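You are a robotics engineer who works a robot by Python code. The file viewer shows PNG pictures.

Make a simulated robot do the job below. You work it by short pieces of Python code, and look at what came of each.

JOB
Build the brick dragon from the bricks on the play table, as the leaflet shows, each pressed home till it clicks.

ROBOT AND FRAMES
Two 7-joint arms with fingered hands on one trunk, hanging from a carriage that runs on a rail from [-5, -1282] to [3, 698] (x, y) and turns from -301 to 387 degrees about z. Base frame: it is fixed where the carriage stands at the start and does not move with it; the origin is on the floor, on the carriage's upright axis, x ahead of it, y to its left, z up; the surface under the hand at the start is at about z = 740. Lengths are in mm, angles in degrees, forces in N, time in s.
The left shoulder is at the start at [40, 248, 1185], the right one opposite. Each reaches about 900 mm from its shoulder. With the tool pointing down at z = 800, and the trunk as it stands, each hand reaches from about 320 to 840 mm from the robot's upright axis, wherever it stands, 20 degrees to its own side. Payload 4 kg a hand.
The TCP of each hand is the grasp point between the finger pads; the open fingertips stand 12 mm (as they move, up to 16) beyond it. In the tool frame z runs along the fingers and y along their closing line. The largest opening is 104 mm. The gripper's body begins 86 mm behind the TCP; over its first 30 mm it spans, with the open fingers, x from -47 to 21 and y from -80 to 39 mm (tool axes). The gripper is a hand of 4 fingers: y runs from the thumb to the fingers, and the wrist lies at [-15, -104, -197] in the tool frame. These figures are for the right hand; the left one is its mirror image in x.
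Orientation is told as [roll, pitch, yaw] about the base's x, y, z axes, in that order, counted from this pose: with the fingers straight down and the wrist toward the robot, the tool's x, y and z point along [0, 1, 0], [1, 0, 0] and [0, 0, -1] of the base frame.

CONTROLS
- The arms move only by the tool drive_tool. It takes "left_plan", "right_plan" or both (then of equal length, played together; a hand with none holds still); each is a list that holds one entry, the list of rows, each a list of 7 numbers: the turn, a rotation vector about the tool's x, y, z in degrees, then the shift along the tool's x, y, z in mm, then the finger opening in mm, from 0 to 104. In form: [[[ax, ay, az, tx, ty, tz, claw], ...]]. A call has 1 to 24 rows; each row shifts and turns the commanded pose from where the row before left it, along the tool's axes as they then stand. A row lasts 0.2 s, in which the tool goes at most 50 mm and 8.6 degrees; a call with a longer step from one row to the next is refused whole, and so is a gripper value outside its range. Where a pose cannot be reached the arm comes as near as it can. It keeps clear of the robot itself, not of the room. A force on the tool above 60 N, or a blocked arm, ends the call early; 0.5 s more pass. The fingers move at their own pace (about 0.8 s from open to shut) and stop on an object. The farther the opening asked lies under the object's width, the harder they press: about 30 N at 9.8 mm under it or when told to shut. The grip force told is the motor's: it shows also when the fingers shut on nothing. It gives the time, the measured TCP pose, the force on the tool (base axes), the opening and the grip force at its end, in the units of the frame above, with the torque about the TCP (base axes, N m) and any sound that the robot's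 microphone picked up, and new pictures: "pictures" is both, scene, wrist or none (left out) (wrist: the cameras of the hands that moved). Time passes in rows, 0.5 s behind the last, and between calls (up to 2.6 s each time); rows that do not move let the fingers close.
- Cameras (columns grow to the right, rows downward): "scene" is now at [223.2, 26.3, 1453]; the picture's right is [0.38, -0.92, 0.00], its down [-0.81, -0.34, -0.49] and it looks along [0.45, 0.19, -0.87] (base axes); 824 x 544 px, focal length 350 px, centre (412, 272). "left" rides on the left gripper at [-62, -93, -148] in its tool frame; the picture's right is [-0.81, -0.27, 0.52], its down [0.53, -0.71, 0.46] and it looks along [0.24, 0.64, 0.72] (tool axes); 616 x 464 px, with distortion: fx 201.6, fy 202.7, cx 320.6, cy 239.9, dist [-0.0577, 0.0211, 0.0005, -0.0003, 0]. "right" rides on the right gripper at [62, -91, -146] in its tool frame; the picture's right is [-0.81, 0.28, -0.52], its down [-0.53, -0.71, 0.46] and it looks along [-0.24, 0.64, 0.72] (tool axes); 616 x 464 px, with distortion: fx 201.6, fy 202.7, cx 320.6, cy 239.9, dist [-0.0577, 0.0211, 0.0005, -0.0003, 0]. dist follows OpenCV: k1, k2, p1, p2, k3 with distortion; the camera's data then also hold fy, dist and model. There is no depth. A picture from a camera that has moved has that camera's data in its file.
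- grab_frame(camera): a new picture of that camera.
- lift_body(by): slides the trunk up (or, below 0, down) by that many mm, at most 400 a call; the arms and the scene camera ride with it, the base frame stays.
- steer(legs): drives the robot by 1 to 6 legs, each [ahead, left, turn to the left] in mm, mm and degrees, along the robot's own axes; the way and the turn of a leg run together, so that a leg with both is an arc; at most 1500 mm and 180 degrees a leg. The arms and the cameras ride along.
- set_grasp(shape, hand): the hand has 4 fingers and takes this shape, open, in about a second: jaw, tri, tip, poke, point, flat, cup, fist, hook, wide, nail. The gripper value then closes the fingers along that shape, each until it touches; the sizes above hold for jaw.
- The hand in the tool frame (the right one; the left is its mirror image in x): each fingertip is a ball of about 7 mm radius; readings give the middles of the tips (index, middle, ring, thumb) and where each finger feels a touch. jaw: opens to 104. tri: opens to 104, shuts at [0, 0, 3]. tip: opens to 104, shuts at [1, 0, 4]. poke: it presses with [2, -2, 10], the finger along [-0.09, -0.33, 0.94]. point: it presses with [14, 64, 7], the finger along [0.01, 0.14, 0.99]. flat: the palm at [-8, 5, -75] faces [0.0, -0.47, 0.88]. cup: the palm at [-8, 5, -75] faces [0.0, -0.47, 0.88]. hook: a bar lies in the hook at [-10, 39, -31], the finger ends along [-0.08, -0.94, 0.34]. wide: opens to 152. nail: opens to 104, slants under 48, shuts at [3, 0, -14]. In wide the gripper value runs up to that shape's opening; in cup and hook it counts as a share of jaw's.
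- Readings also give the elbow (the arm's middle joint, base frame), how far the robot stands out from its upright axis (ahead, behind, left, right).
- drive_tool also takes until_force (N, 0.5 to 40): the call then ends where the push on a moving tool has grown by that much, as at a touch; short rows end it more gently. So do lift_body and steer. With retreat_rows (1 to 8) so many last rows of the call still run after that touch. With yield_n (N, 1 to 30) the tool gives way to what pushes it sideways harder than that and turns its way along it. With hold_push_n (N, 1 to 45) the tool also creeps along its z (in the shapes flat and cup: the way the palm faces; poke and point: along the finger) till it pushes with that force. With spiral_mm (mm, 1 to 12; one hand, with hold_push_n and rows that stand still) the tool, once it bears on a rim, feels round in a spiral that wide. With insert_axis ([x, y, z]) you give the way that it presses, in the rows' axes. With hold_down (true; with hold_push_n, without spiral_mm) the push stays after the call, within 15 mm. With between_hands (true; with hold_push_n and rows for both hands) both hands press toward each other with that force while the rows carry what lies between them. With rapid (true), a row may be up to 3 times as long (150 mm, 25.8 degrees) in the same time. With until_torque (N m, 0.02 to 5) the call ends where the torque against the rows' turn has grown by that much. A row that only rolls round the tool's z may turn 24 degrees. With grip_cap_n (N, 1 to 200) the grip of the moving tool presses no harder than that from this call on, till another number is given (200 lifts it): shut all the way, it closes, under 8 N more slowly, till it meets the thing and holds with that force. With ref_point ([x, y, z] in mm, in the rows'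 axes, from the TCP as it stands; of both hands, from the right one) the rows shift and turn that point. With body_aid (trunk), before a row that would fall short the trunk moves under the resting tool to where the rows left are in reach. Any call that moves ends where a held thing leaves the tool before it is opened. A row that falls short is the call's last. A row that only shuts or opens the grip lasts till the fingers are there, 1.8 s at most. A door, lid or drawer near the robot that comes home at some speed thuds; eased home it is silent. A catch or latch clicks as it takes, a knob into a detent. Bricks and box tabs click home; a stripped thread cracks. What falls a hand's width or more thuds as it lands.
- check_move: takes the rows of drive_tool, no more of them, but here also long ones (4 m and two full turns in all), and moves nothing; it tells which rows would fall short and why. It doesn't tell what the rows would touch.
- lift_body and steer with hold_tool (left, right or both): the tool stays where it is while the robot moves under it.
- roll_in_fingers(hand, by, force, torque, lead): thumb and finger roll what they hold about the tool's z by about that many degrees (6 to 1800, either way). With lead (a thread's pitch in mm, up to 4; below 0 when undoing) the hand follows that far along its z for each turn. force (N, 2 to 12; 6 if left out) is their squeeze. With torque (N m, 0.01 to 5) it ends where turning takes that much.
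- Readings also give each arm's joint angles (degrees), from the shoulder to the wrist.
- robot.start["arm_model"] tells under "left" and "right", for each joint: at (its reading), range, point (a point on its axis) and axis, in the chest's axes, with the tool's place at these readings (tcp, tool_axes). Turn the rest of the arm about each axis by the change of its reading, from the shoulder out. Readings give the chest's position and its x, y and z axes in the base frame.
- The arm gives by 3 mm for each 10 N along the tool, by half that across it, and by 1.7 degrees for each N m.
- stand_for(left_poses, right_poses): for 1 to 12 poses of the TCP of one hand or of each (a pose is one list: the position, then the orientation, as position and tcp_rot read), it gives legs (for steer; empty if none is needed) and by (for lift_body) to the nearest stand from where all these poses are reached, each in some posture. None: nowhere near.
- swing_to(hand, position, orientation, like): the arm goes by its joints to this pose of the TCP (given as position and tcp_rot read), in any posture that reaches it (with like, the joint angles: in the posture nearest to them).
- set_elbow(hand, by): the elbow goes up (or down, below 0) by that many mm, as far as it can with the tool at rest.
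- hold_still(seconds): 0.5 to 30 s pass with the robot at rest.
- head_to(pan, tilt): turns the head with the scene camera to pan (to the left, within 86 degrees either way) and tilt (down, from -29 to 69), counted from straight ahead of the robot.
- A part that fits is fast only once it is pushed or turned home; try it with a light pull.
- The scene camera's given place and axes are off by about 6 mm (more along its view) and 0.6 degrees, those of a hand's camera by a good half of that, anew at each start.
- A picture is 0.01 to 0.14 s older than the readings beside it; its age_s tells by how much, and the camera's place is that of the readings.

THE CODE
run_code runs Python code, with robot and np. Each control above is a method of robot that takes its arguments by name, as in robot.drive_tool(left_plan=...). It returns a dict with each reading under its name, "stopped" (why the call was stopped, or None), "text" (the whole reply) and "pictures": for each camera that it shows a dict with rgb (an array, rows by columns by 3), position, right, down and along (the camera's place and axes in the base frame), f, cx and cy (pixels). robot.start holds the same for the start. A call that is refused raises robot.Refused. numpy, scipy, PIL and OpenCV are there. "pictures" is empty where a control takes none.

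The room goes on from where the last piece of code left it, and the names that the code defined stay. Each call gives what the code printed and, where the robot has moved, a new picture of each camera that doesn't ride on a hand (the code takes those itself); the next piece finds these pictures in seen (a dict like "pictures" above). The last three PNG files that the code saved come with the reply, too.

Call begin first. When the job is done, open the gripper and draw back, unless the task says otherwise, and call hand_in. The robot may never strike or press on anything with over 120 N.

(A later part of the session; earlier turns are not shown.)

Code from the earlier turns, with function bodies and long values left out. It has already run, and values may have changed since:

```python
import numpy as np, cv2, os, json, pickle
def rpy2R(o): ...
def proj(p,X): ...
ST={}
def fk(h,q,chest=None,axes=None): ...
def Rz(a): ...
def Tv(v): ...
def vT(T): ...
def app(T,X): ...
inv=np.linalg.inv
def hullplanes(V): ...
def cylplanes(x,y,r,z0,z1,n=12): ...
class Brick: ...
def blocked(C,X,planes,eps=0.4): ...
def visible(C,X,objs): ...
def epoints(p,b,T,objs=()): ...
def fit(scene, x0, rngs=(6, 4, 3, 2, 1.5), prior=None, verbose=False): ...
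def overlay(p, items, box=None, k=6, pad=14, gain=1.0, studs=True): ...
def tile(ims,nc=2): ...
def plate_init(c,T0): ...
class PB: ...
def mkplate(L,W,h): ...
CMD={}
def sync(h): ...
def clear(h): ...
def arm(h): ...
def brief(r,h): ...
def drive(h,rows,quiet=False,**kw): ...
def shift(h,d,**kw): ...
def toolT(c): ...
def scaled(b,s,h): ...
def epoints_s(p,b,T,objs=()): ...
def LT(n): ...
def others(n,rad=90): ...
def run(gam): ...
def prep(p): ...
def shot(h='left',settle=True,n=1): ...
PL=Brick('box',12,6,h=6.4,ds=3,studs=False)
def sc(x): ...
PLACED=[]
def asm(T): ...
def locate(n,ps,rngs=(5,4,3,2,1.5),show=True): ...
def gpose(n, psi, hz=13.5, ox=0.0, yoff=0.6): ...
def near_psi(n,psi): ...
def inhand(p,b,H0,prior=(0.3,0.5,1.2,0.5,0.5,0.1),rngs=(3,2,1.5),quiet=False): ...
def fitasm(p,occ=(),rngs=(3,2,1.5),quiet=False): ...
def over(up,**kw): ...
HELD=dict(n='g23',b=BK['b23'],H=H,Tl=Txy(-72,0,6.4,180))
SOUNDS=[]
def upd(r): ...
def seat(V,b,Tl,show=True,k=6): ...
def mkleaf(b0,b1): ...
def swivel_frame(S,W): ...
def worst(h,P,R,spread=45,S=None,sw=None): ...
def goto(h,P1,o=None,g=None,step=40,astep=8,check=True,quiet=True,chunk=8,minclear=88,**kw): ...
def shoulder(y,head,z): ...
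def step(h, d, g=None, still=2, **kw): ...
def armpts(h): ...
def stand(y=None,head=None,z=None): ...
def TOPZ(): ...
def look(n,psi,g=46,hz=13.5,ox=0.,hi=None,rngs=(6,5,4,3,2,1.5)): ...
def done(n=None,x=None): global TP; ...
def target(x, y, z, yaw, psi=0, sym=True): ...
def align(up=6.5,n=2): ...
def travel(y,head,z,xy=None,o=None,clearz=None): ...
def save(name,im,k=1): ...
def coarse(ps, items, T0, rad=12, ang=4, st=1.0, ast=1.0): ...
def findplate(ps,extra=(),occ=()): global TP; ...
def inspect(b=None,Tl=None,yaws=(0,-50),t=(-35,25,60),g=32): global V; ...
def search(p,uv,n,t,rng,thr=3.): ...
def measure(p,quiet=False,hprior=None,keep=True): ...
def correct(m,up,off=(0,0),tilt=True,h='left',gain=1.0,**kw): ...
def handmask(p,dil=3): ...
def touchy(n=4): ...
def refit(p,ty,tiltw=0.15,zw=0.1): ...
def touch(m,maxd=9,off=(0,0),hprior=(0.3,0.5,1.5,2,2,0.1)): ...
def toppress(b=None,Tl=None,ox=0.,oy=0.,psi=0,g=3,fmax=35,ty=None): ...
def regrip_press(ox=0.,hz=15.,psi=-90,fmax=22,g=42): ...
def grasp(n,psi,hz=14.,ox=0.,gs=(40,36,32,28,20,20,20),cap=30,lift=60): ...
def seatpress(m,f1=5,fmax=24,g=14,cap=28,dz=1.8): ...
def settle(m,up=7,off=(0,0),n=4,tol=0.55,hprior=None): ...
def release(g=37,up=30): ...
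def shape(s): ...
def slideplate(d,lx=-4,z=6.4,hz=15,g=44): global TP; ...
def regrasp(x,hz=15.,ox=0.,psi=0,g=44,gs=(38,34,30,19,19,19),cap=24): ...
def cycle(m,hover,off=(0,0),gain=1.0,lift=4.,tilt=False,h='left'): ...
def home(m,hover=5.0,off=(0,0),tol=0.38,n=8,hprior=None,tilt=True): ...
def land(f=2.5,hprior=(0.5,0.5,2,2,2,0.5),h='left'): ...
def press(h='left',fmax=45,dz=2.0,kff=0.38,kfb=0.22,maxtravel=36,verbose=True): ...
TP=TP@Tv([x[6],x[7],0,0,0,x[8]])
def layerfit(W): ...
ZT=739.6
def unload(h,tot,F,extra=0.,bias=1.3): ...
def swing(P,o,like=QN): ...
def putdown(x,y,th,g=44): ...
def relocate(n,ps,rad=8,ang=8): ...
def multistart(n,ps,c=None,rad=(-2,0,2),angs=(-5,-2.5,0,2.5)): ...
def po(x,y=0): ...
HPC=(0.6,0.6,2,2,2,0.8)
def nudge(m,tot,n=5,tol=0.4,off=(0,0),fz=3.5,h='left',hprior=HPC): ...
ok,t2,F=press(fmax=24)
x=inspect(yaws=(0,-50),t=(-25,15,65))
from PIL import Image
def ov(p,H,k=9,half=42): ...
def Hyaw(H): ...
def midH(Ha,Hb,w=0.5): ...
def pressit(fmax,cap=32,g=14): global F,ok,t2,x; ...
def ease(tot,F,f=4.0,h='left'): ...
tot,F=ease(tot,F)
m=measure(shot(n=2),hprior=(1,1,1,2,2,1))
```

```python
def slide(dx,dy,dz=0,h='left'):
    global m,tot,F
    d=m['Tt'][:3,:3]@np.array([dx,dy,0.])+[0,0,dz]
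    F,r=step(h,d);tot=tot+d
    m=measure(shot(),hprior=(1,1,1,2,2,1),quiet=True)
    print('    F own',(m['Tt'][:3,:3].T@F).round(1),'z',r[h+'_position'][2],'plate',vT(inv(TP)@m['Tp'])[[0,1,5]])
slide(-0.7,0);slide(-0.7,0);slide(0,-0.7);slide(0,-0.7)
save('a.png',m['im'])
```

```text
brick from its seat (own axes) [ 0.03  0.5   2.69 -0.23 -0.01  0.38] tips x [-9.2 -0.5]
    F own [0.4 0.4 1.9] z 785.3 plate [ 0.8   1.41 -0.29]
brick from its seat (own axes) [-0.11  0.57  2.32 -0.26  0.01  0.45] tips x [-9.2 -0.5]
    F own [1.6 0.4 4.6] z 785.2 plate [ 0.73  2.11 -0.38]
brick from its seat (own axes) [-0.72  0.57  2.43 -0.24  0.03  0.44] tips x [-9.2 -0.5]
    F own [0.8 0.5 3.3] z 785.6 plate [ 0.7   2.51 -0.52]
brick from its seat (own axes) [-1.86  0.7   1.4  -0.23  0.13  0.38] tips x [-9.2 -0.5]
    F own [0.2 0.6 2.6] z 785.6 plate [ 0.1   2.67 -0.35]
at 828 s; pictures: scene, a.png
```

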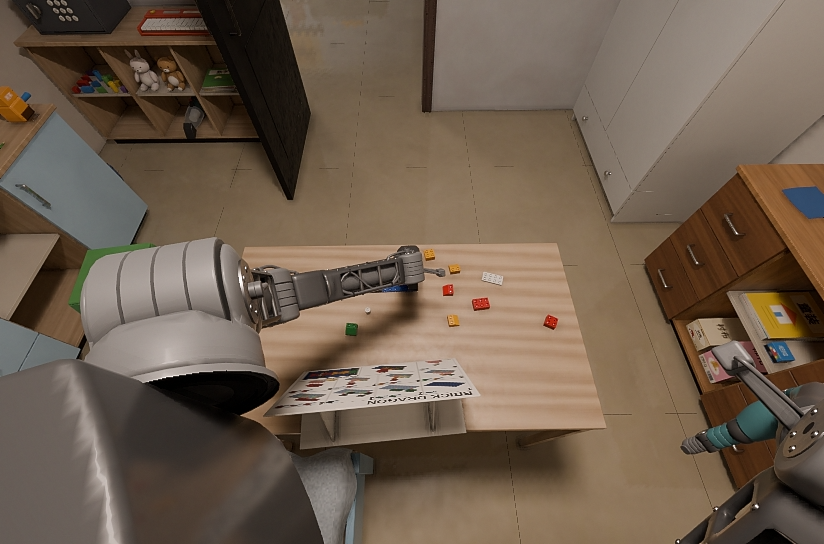

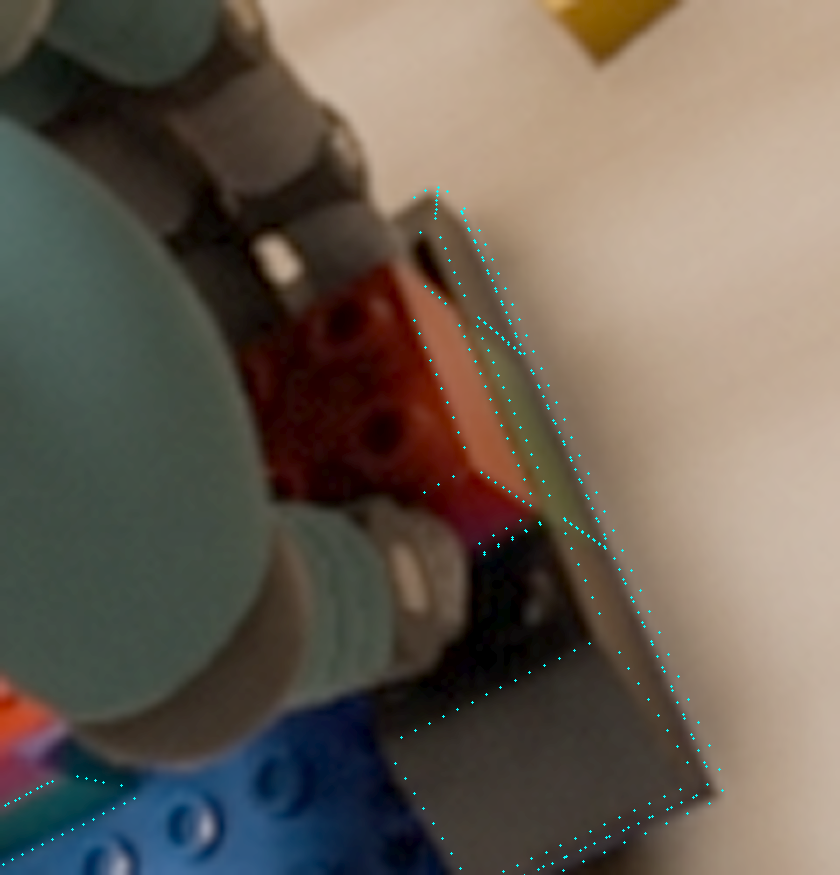

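```python
p=shot(n=3)
findplate([p],occ=[(HELD['b'],p['T']@HELD['H'])])
m=measure(p,hprior=(1,1,1,2,2,1)); save('a.png',m['im'])
print(touchy(),ST['left_touch'],ST['left_mean force'])
```

```text
plate moved [ 1.17  2.45 -0.57] now [666.67 389.65  91.97] 0.37 0.64
in hand change [-0.04 -0.05 -0.1   0.02  0.18 -0.01] 41 0.24 0.98
plate [ 0.27 -0.13 -0.35  0.04 -0.03  0.08] 575 0.3 0.67 [0.15 0.1  0.21 0.1  0.09 0.08]
brick from its seat (own axes) [-0.52  0.53  2.4  -0.22  0.14  0.5 ] tips x [-9.2 -0.5]
0.7562499999999999 [[-9.3, 17.0, 3.4], [8.7, 17.0, 2.8], None, [0.0, -15.6, 2.5]] [0.87, 0.02, 2.67]
at 830 s; pictures: scene, a.png
```

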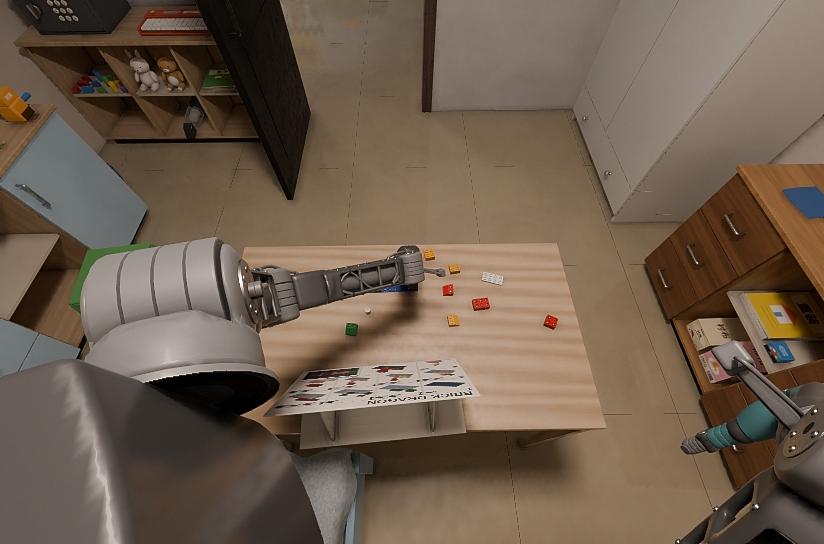

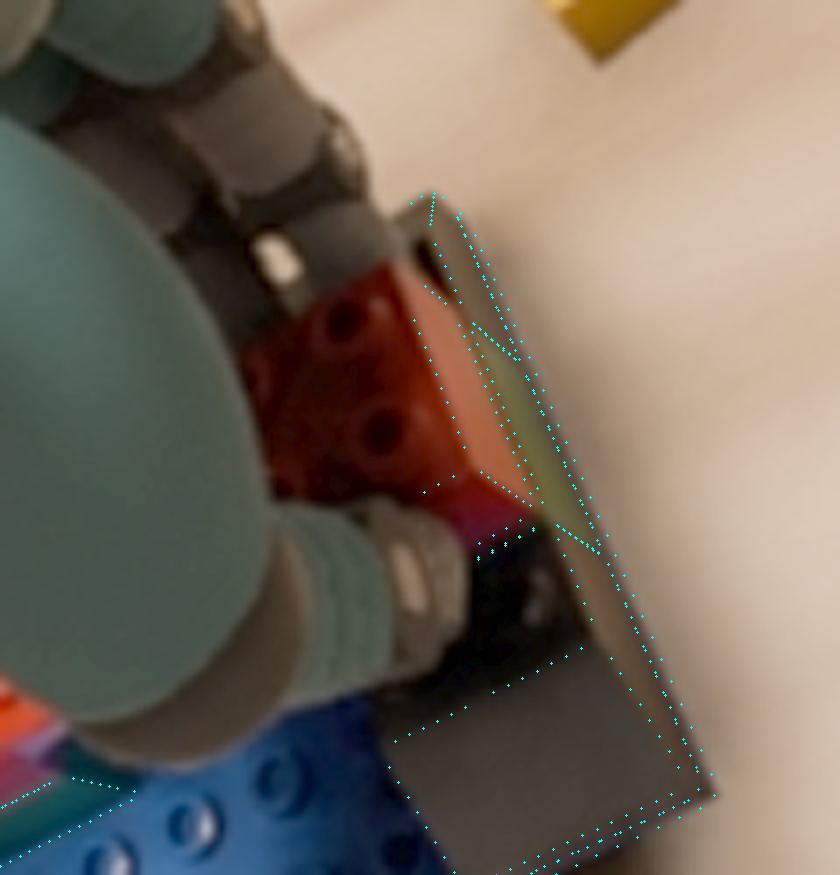

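```python
pressit(28)
```

```text
press 6/-0.2(1,0) 12/1.1(-1,2) 16/0.7(-2,2) 17/0.6(-1,1) 21/0.4(-1,1) 25/0.1(-1,1) 28/-1.8(-1,2) 28/-1.9(-0,-0)
  no click cmd [ -6.3   4.3 -14.8] P [669.5, 308.9, 783.7] M [-0.04, -0.03, -0.02] touch [[-9.0, 17.9, 3.9], [8.5, 17.3, 1.9], None, [0.3, -14.8, 3.2]]
in hand change [-0.86  0.31  0.03  0.02  0.13 -0.33] 41 0.18 1.0
plate [-0.16 -0.71 -0.29  0.07 -0.01  0.06] 568 0.35 0.64 [0.15 0.1  0.22 0.1  0.09 0.08]
brick from its seat (own axes) [-0.97  1.44  0.53  0.3  -0.52  0.07] tips x [-8.7 -0.3]
at 837 s; pictures: scene, a.png
```

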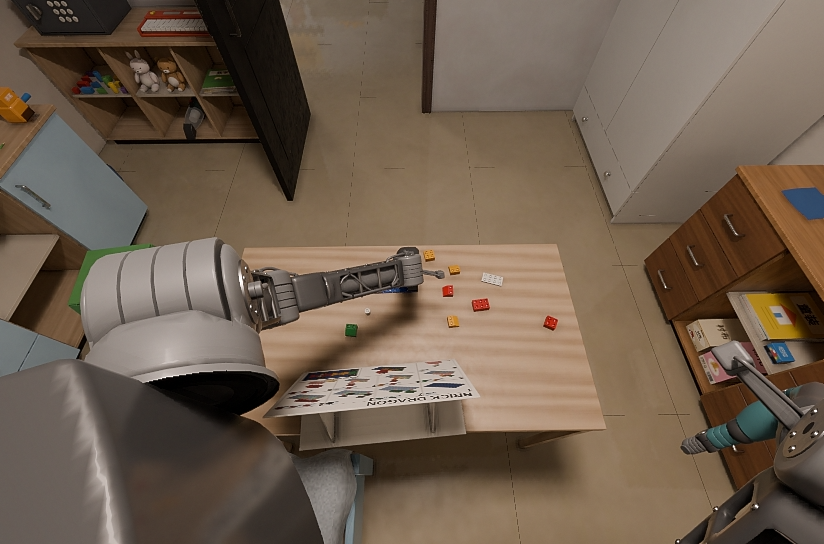

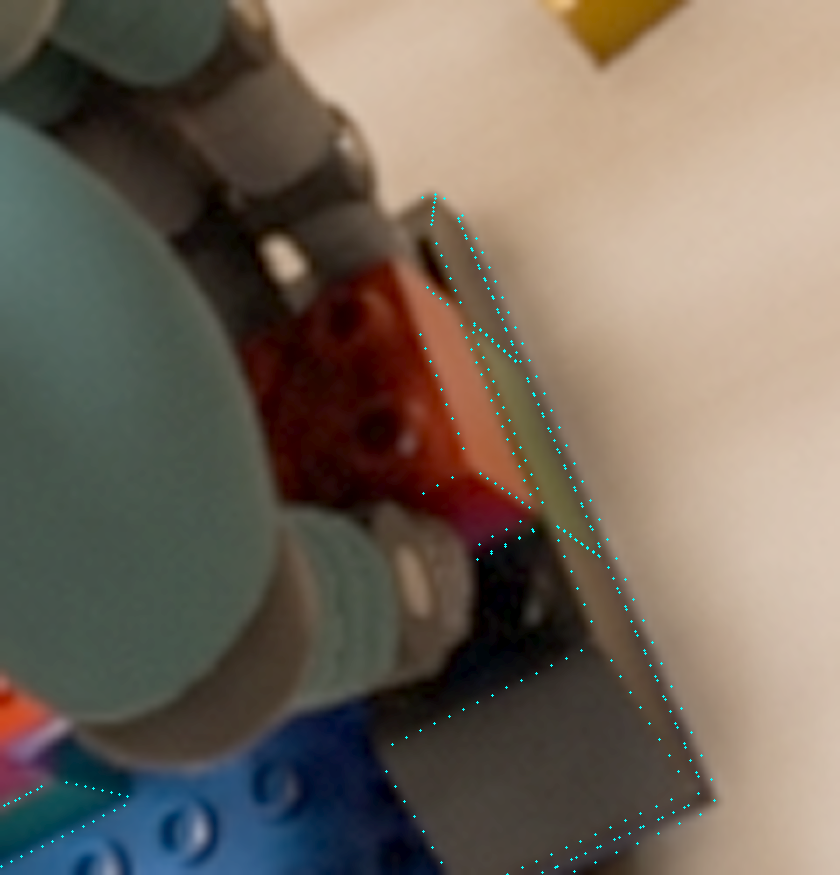

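```python
unload('left',tot+t2,F); release(); x=inspect(yaws=(0,-50),t=(-25,15,65))
```

```text
unload 22(-0,1) 8(2,-0) 5(1,-1) 2(-0,0) 0(0,0) moved [-1.5  0.9 -0.8]
  open: F [0.2, -0.4, -0.2] None
plate moved [-2.05  0.42 -0.53] now [666.33 387.59  91.44] 0.32 0.7
seat [-0.51  0.25 -0.59 -0.03  3.2   1.32] sd [0.37 0.35 0.52 0.69 1.06 0.64] plate [-0.2   0.33  0.  ] 0.25 0.76
at 847 s; pictures: scene, a.png
```

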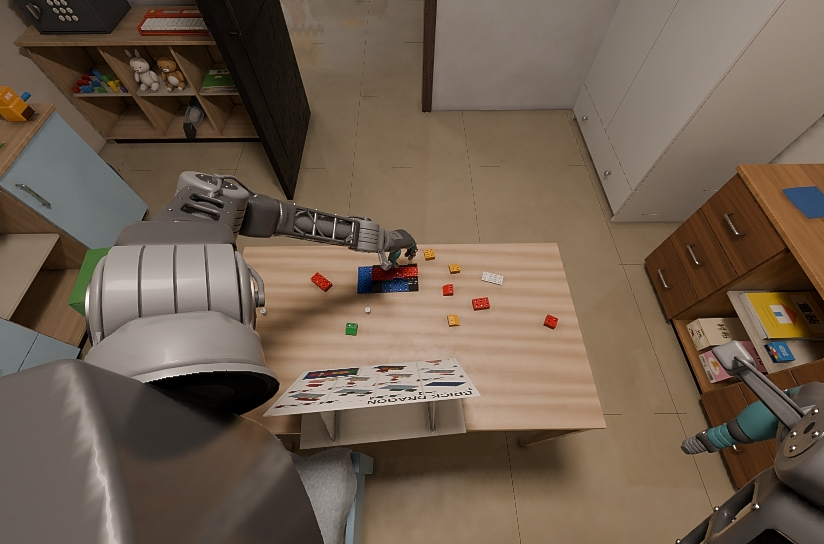

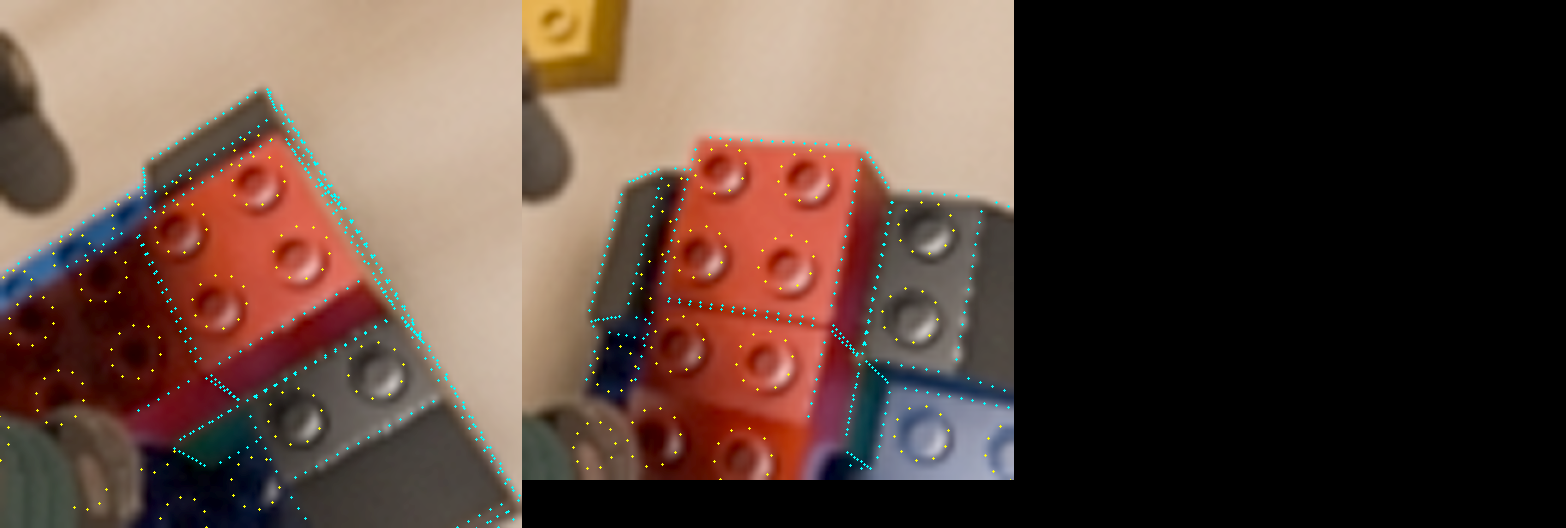

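```python
def views(Tl,b,yaws=(0,-50),t=(-25,15,65),g=32,n=2):
    W=[];c=app(TP@Tl,np.array([0,0,b.h/2]))
    for a in yaws:
        R=rpy2R([0,0,vT(TP)[5]-90+a]);P=c-R@np.array(t,float);P[2]=max(P[2],ZT+TOPZ()+30)
        goto('left',P,R,g=g);W.append(shot(n=n))
    return W
def seatfit(W,b,Tl,starts=((0,0,0),(0,0,1.7),(0,0,3.4)),tw=0.5,skip=None,rngs=(3,2,1.5,1.5)):
    nv=len(W);base=[(PL,np.eye(4))]+[(bb,T) for k,(n,bb,T) in enumerate(PLACED) if k!=skip]
    def sc(x):
        out=[]
        for i,p in enumerate(W):
            Tp=TP@Tv([x[6],x[7],0,0,0,x[8]])@Tv(x[9+6*i:15+6*i])
            A=[(b,Tp@Tl@Tv(x[:6]))]+[(bb,Tp@T) for bb,T in base]
            out+=[(p,bb,T,[a for j,a in enumerate(A) if j!=k]) for k,(bb,T) in enumerate(A)]
        return out
    res=[]
    for s in starts:
        x0=np.zeros(9+6*nv);x0[:3]=s
        x,info=fit(sc,x0,rngs=rngs,prior=lambda x:np.r_[x[3:5]*tw,(x[9:].reshape(-1,6)*[1.2,1.2,1.2,6,6,6]).ravel()])
        print(s,'->',x[:6],'sd',info['sd'][:6],'plate',x[6:9],info['med'],info['inl'],info['n']);res.append(x)
    return res,sc
W=views(HELD['Tl'],HELD['b'],yaws=(-50,-100,20))
def zoom(p,c,half=30,k=12,gam=0.7):
    u,v=np.array(proj(p,np.array(c,float))).ravel()[:2]
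    im=Image.fromarray(np.clip(p['rgb'],0,255).astype(np.uint8)).crop((int(u)-half,int(v)-half,int(u)+half,int(v)+half)).resize((2*half*k,2*half*k),Image.BICUBIC)
    return ((np.array(im)/255.)**gam*255).astype(np.uint8)
c=app(TP@HELD['Tl'],np.array([0,0,10.]))
save('a.png',tile([zoom(p,c,32,10) for p in W],3))
res,sc_=seatfit(W,HELD['b'],HELD['Tl'])
```

```text
(0, 0, 0) -> [-0.61 -0.38  0.98 -0.17  1.91  0.06] sd [0.19 0.17 0.29 0.51 0.57 0.36] plate [ 0.79  0.11 -0.  ] 0.28 0.74 1912
(0, 0, 1.7) -> [-0.61 -0.37  0.97 -0.16  1.91  0.03] sd [0.19 0.17 0.29 0.51 0.57 0.36] plate [ 0.79  0.11 -0.  ] 0.28 0.74 1914
(0, 0, 3.4) -> [-0.61 -0.37  0.98 -0.16  1.91  0.04] sd [0.19 0.17 0.29 0.51 0.57 0.36] plate [ 0.79  0.11 -0.  ] 0.28 0.74 1916
at 855 s; pictures: scene, a.png
```

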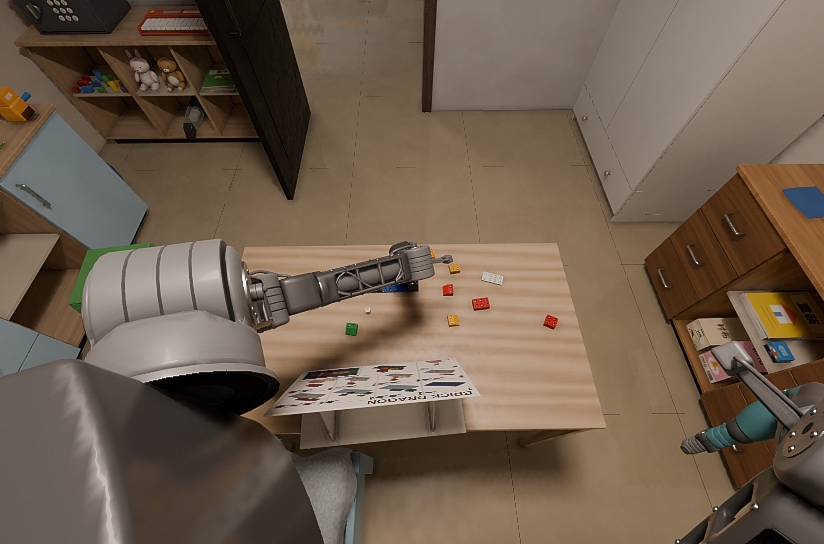

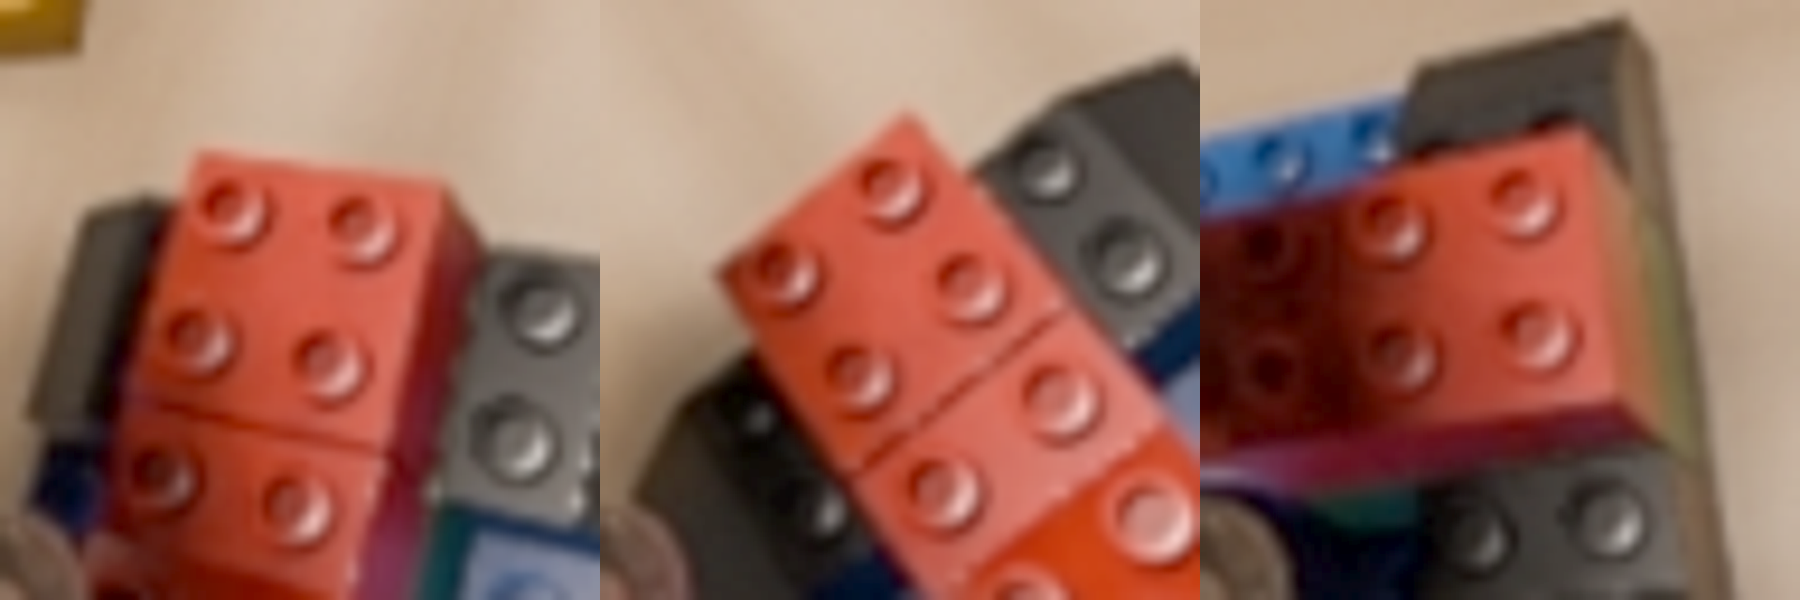

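```python
TP=TP@Tv([res[0][6],res[0][7],0,0,0,res[0][8]])
ok=toppress(ox=-1,oy=0,psi=0,g=3,fmax=32,ty=3)
print(SOUNDS[-2:])
```

```text
tips [[-8.3, 9.3, 2.7], [8.7, 9.2, 4.0], [24.7, -6.6, -55.8], [0.3, -9.9, 2.9]] off [-0.23 -1.57 -0.  ]
left P [665.4, 307.9, 802.0] o [0.2, 0.1, 1.4] F [0.0, 0.4, 0.9] M [0.02, 0.0, 0.02] w 3.5 gf 0.0 stop stopped in row 8 (left hand): the force on the tool changed by as much as was asked; the commanded pose now lies on the row's line, as far along as the tool got
    | left_touch: [[-5.7, 9.8, 11.8], -, -, -]
    | stopped in row 8 (left hand): the force on the tool changed by as much as was asked; the commanded pose now lies on the row's line, as far along as the tool got
  ** SOUND 867.4 heard: click
  press 4/-1.5(-0,1) 7/0.1(-0,1) 10/0.0(-1,-0) 15/-2.5(-0,1) 18/-2.7(-1,2) 20/-1.5(-1,2) 22/-1.9(-2,-0)
  CLICK cmd [ -5.    3.3 -14. ] P [667.3, 308.1, 800.1] M [-0.01, -0.16, 0.0] touch [[-5.4, 10.0, 11.8], [12.2, 5.7, 11.1], None, None]
  unload 20(-3,1) 15(-2,2) 9(-0,1) 3(1,-0) 2(1,-0) -0(-0,0) moved [-0.8  0.1  5.6]
[(769.2, 'heard: click'), (867.4, 'heard: click')]
at 875 s; pictures: scene
```

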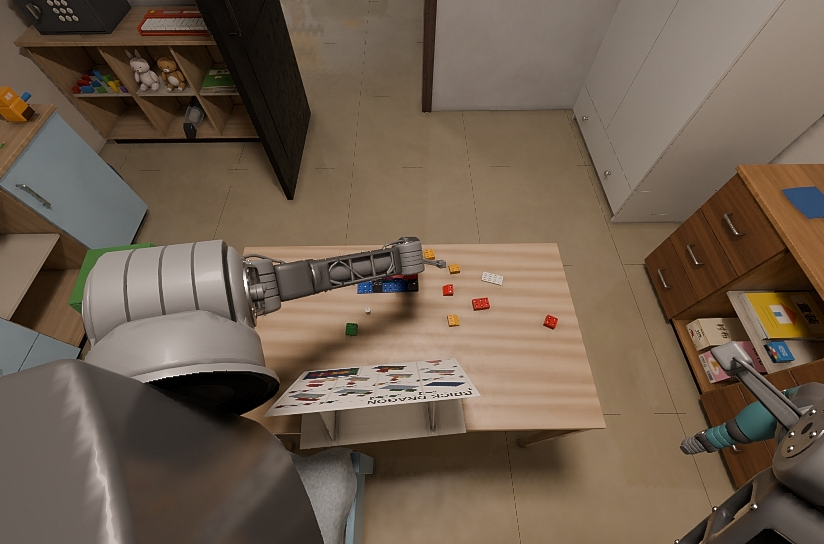

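```python
W=views(HELD['Tl'],HELD['b'],yaws=(0,-60))
findplate(W,extra=[(HELD['b'],HELD['Tl'])]) if False else findplate(W,occ=[(HELD['b'],TP@HELD['Tl'])])
res,sc_=seatfit(W,HELD['b'],HELD['Tl'],starts=((0,0,0),))
c=app(TP@HELD['Tl'],np.array([0,0,10.]))
save('a.png',tile([zoom(p,c,40,9) for p in W],2))
```

```text
plate moved [ 0.09 -0.86 -0.11] now [667.05 388.49  91.33] 0.47 0.61
(0, 0, 0) -> [ 1.36  1.2  -3.   -0.38 -0.85 -0.37] sd [0.23 0.34 0.5  0.72 0.83 0.63] plate [-0.03  1.46  0.1 ] 0.26 0.77 1335
at 879 s; pictures: scene, a.png
```

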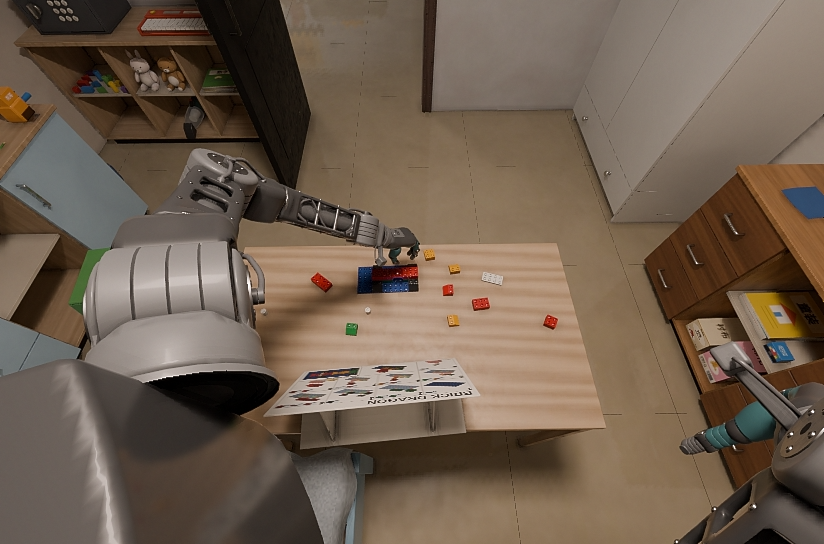

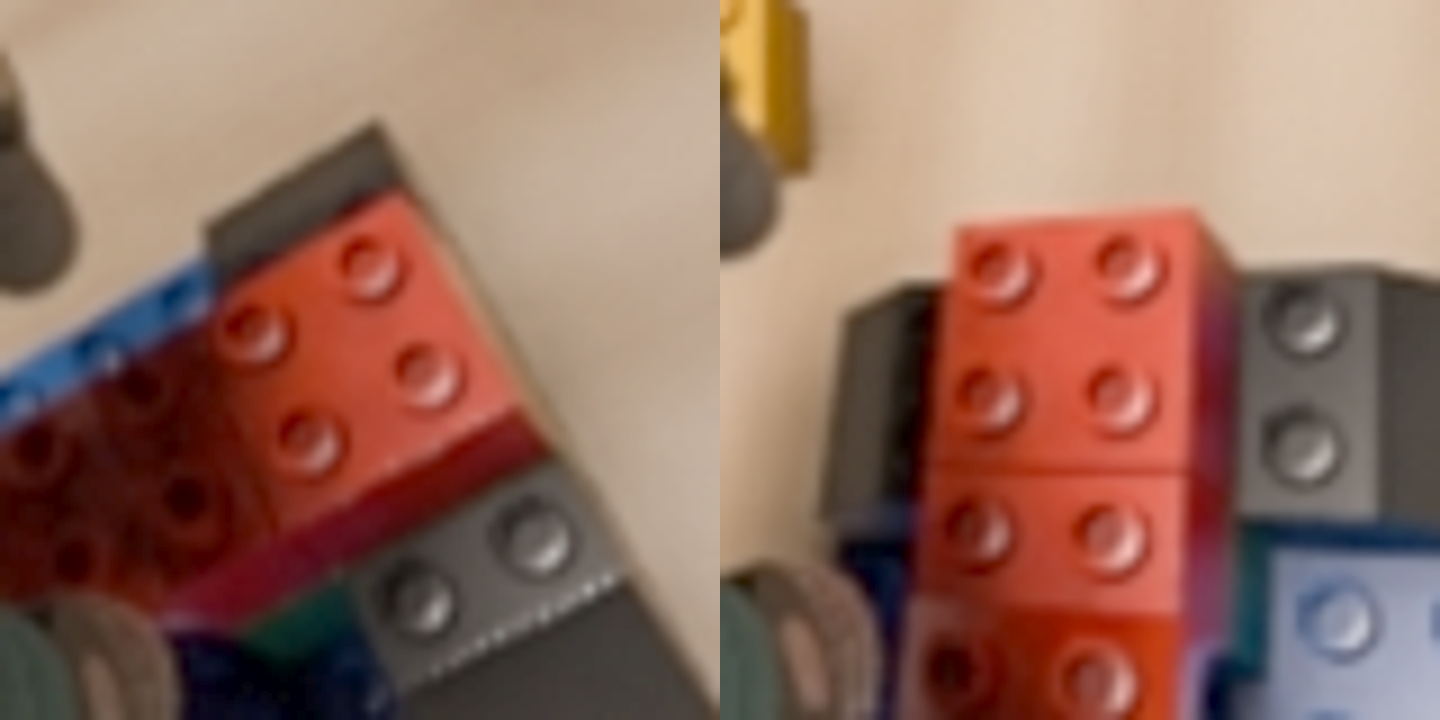

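```python
TP=TP@Tv([res[0][6],res[0][7],0,0,0,res[0][8]])
res,sc_=seatfit(W,HELD['b'],HELD['Tl'],starts=((0,0,0),(0,0,1.5)),tw=1.0,rngs=(2,1.5,1.5))
print(res[0][9:].reshape(-1,6))
S=sc_(res[0]);n=len(S)//2
save('a.png',tile([overlay(W[i],[s[1:] for s in S[n*i:n*i+n]],k=5,gain=1.4,pad=14,studs=False) for i in range(2)]))
```

```text
(0, 0, 0) -> [-0.82 -0.65  0.45 -1.02 -0.18  1.07] sd [0.2  0.26 0.52 0.48 0.55 0.49] plate [ 0.08 -0.01  0.02] 0.26 0.78 1376
(0, 0, 1.5) -> [ 0.56  0.68 -1.89 -0.47  0.17  0.64] sd [0.26 0.31 0.54 0.53 0.62 0.64] plate [-0.03  0.02 -0.01] 0.28 0.74 1367
[[ 0.45  1.24  0.58 -0.   -0.04 -0.01]
 [-0.45 -1.24  0.61  0.09  0.02  0.01]]
at 879 s; pictures: a.png
```

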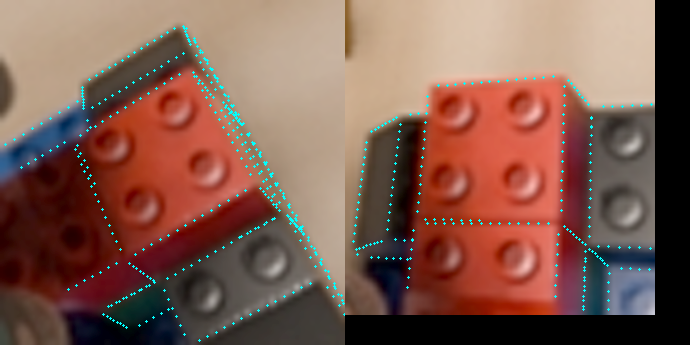

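```python
done()
import os,glob
print(os.getcwd());print(sorted([(f,os.path.getsize(f)) for f in glob.glob('*.png')]))
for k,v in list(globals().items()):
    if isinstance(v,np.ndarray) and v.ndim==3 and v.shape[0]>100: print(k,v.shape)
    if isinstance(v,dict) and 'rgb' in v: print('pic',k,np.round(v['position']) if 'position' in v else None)
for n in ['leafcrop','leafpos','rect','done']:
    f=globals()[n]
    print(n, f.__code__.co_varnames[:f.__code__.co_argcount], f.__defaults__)
```

```text
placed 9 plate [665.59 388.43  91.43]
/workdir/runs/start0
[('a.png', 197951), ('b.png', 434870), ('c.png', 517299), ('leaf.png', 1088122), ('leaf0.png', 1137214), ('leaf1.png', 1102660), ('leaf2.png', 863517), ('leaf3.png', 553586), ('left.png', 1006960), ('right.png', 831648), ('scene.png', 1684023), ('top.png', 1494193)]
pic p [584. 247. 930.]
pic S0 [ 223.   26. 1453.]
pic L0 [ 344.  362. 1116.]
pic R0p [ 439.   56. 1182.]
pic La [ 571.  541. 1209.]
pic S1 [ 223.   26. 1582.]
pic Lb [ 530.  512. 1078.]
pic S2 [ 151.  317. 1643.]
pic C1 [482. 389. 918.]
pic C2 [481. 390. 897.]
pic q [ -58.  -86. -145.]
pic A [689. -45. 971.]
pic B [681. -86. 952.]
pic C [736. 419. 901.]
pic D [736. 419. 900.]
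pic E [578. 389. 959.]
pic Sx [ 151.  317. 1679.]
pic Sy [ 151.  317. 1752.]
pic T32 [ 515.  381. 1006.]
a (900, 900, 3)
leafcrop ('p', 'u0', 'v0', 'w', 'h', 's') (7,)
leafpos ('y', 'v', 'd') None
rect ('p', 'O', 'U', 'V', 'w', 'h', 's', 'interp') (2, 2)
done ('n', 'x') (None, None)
at 879 s; pictures: none, as the robot has not moved
```

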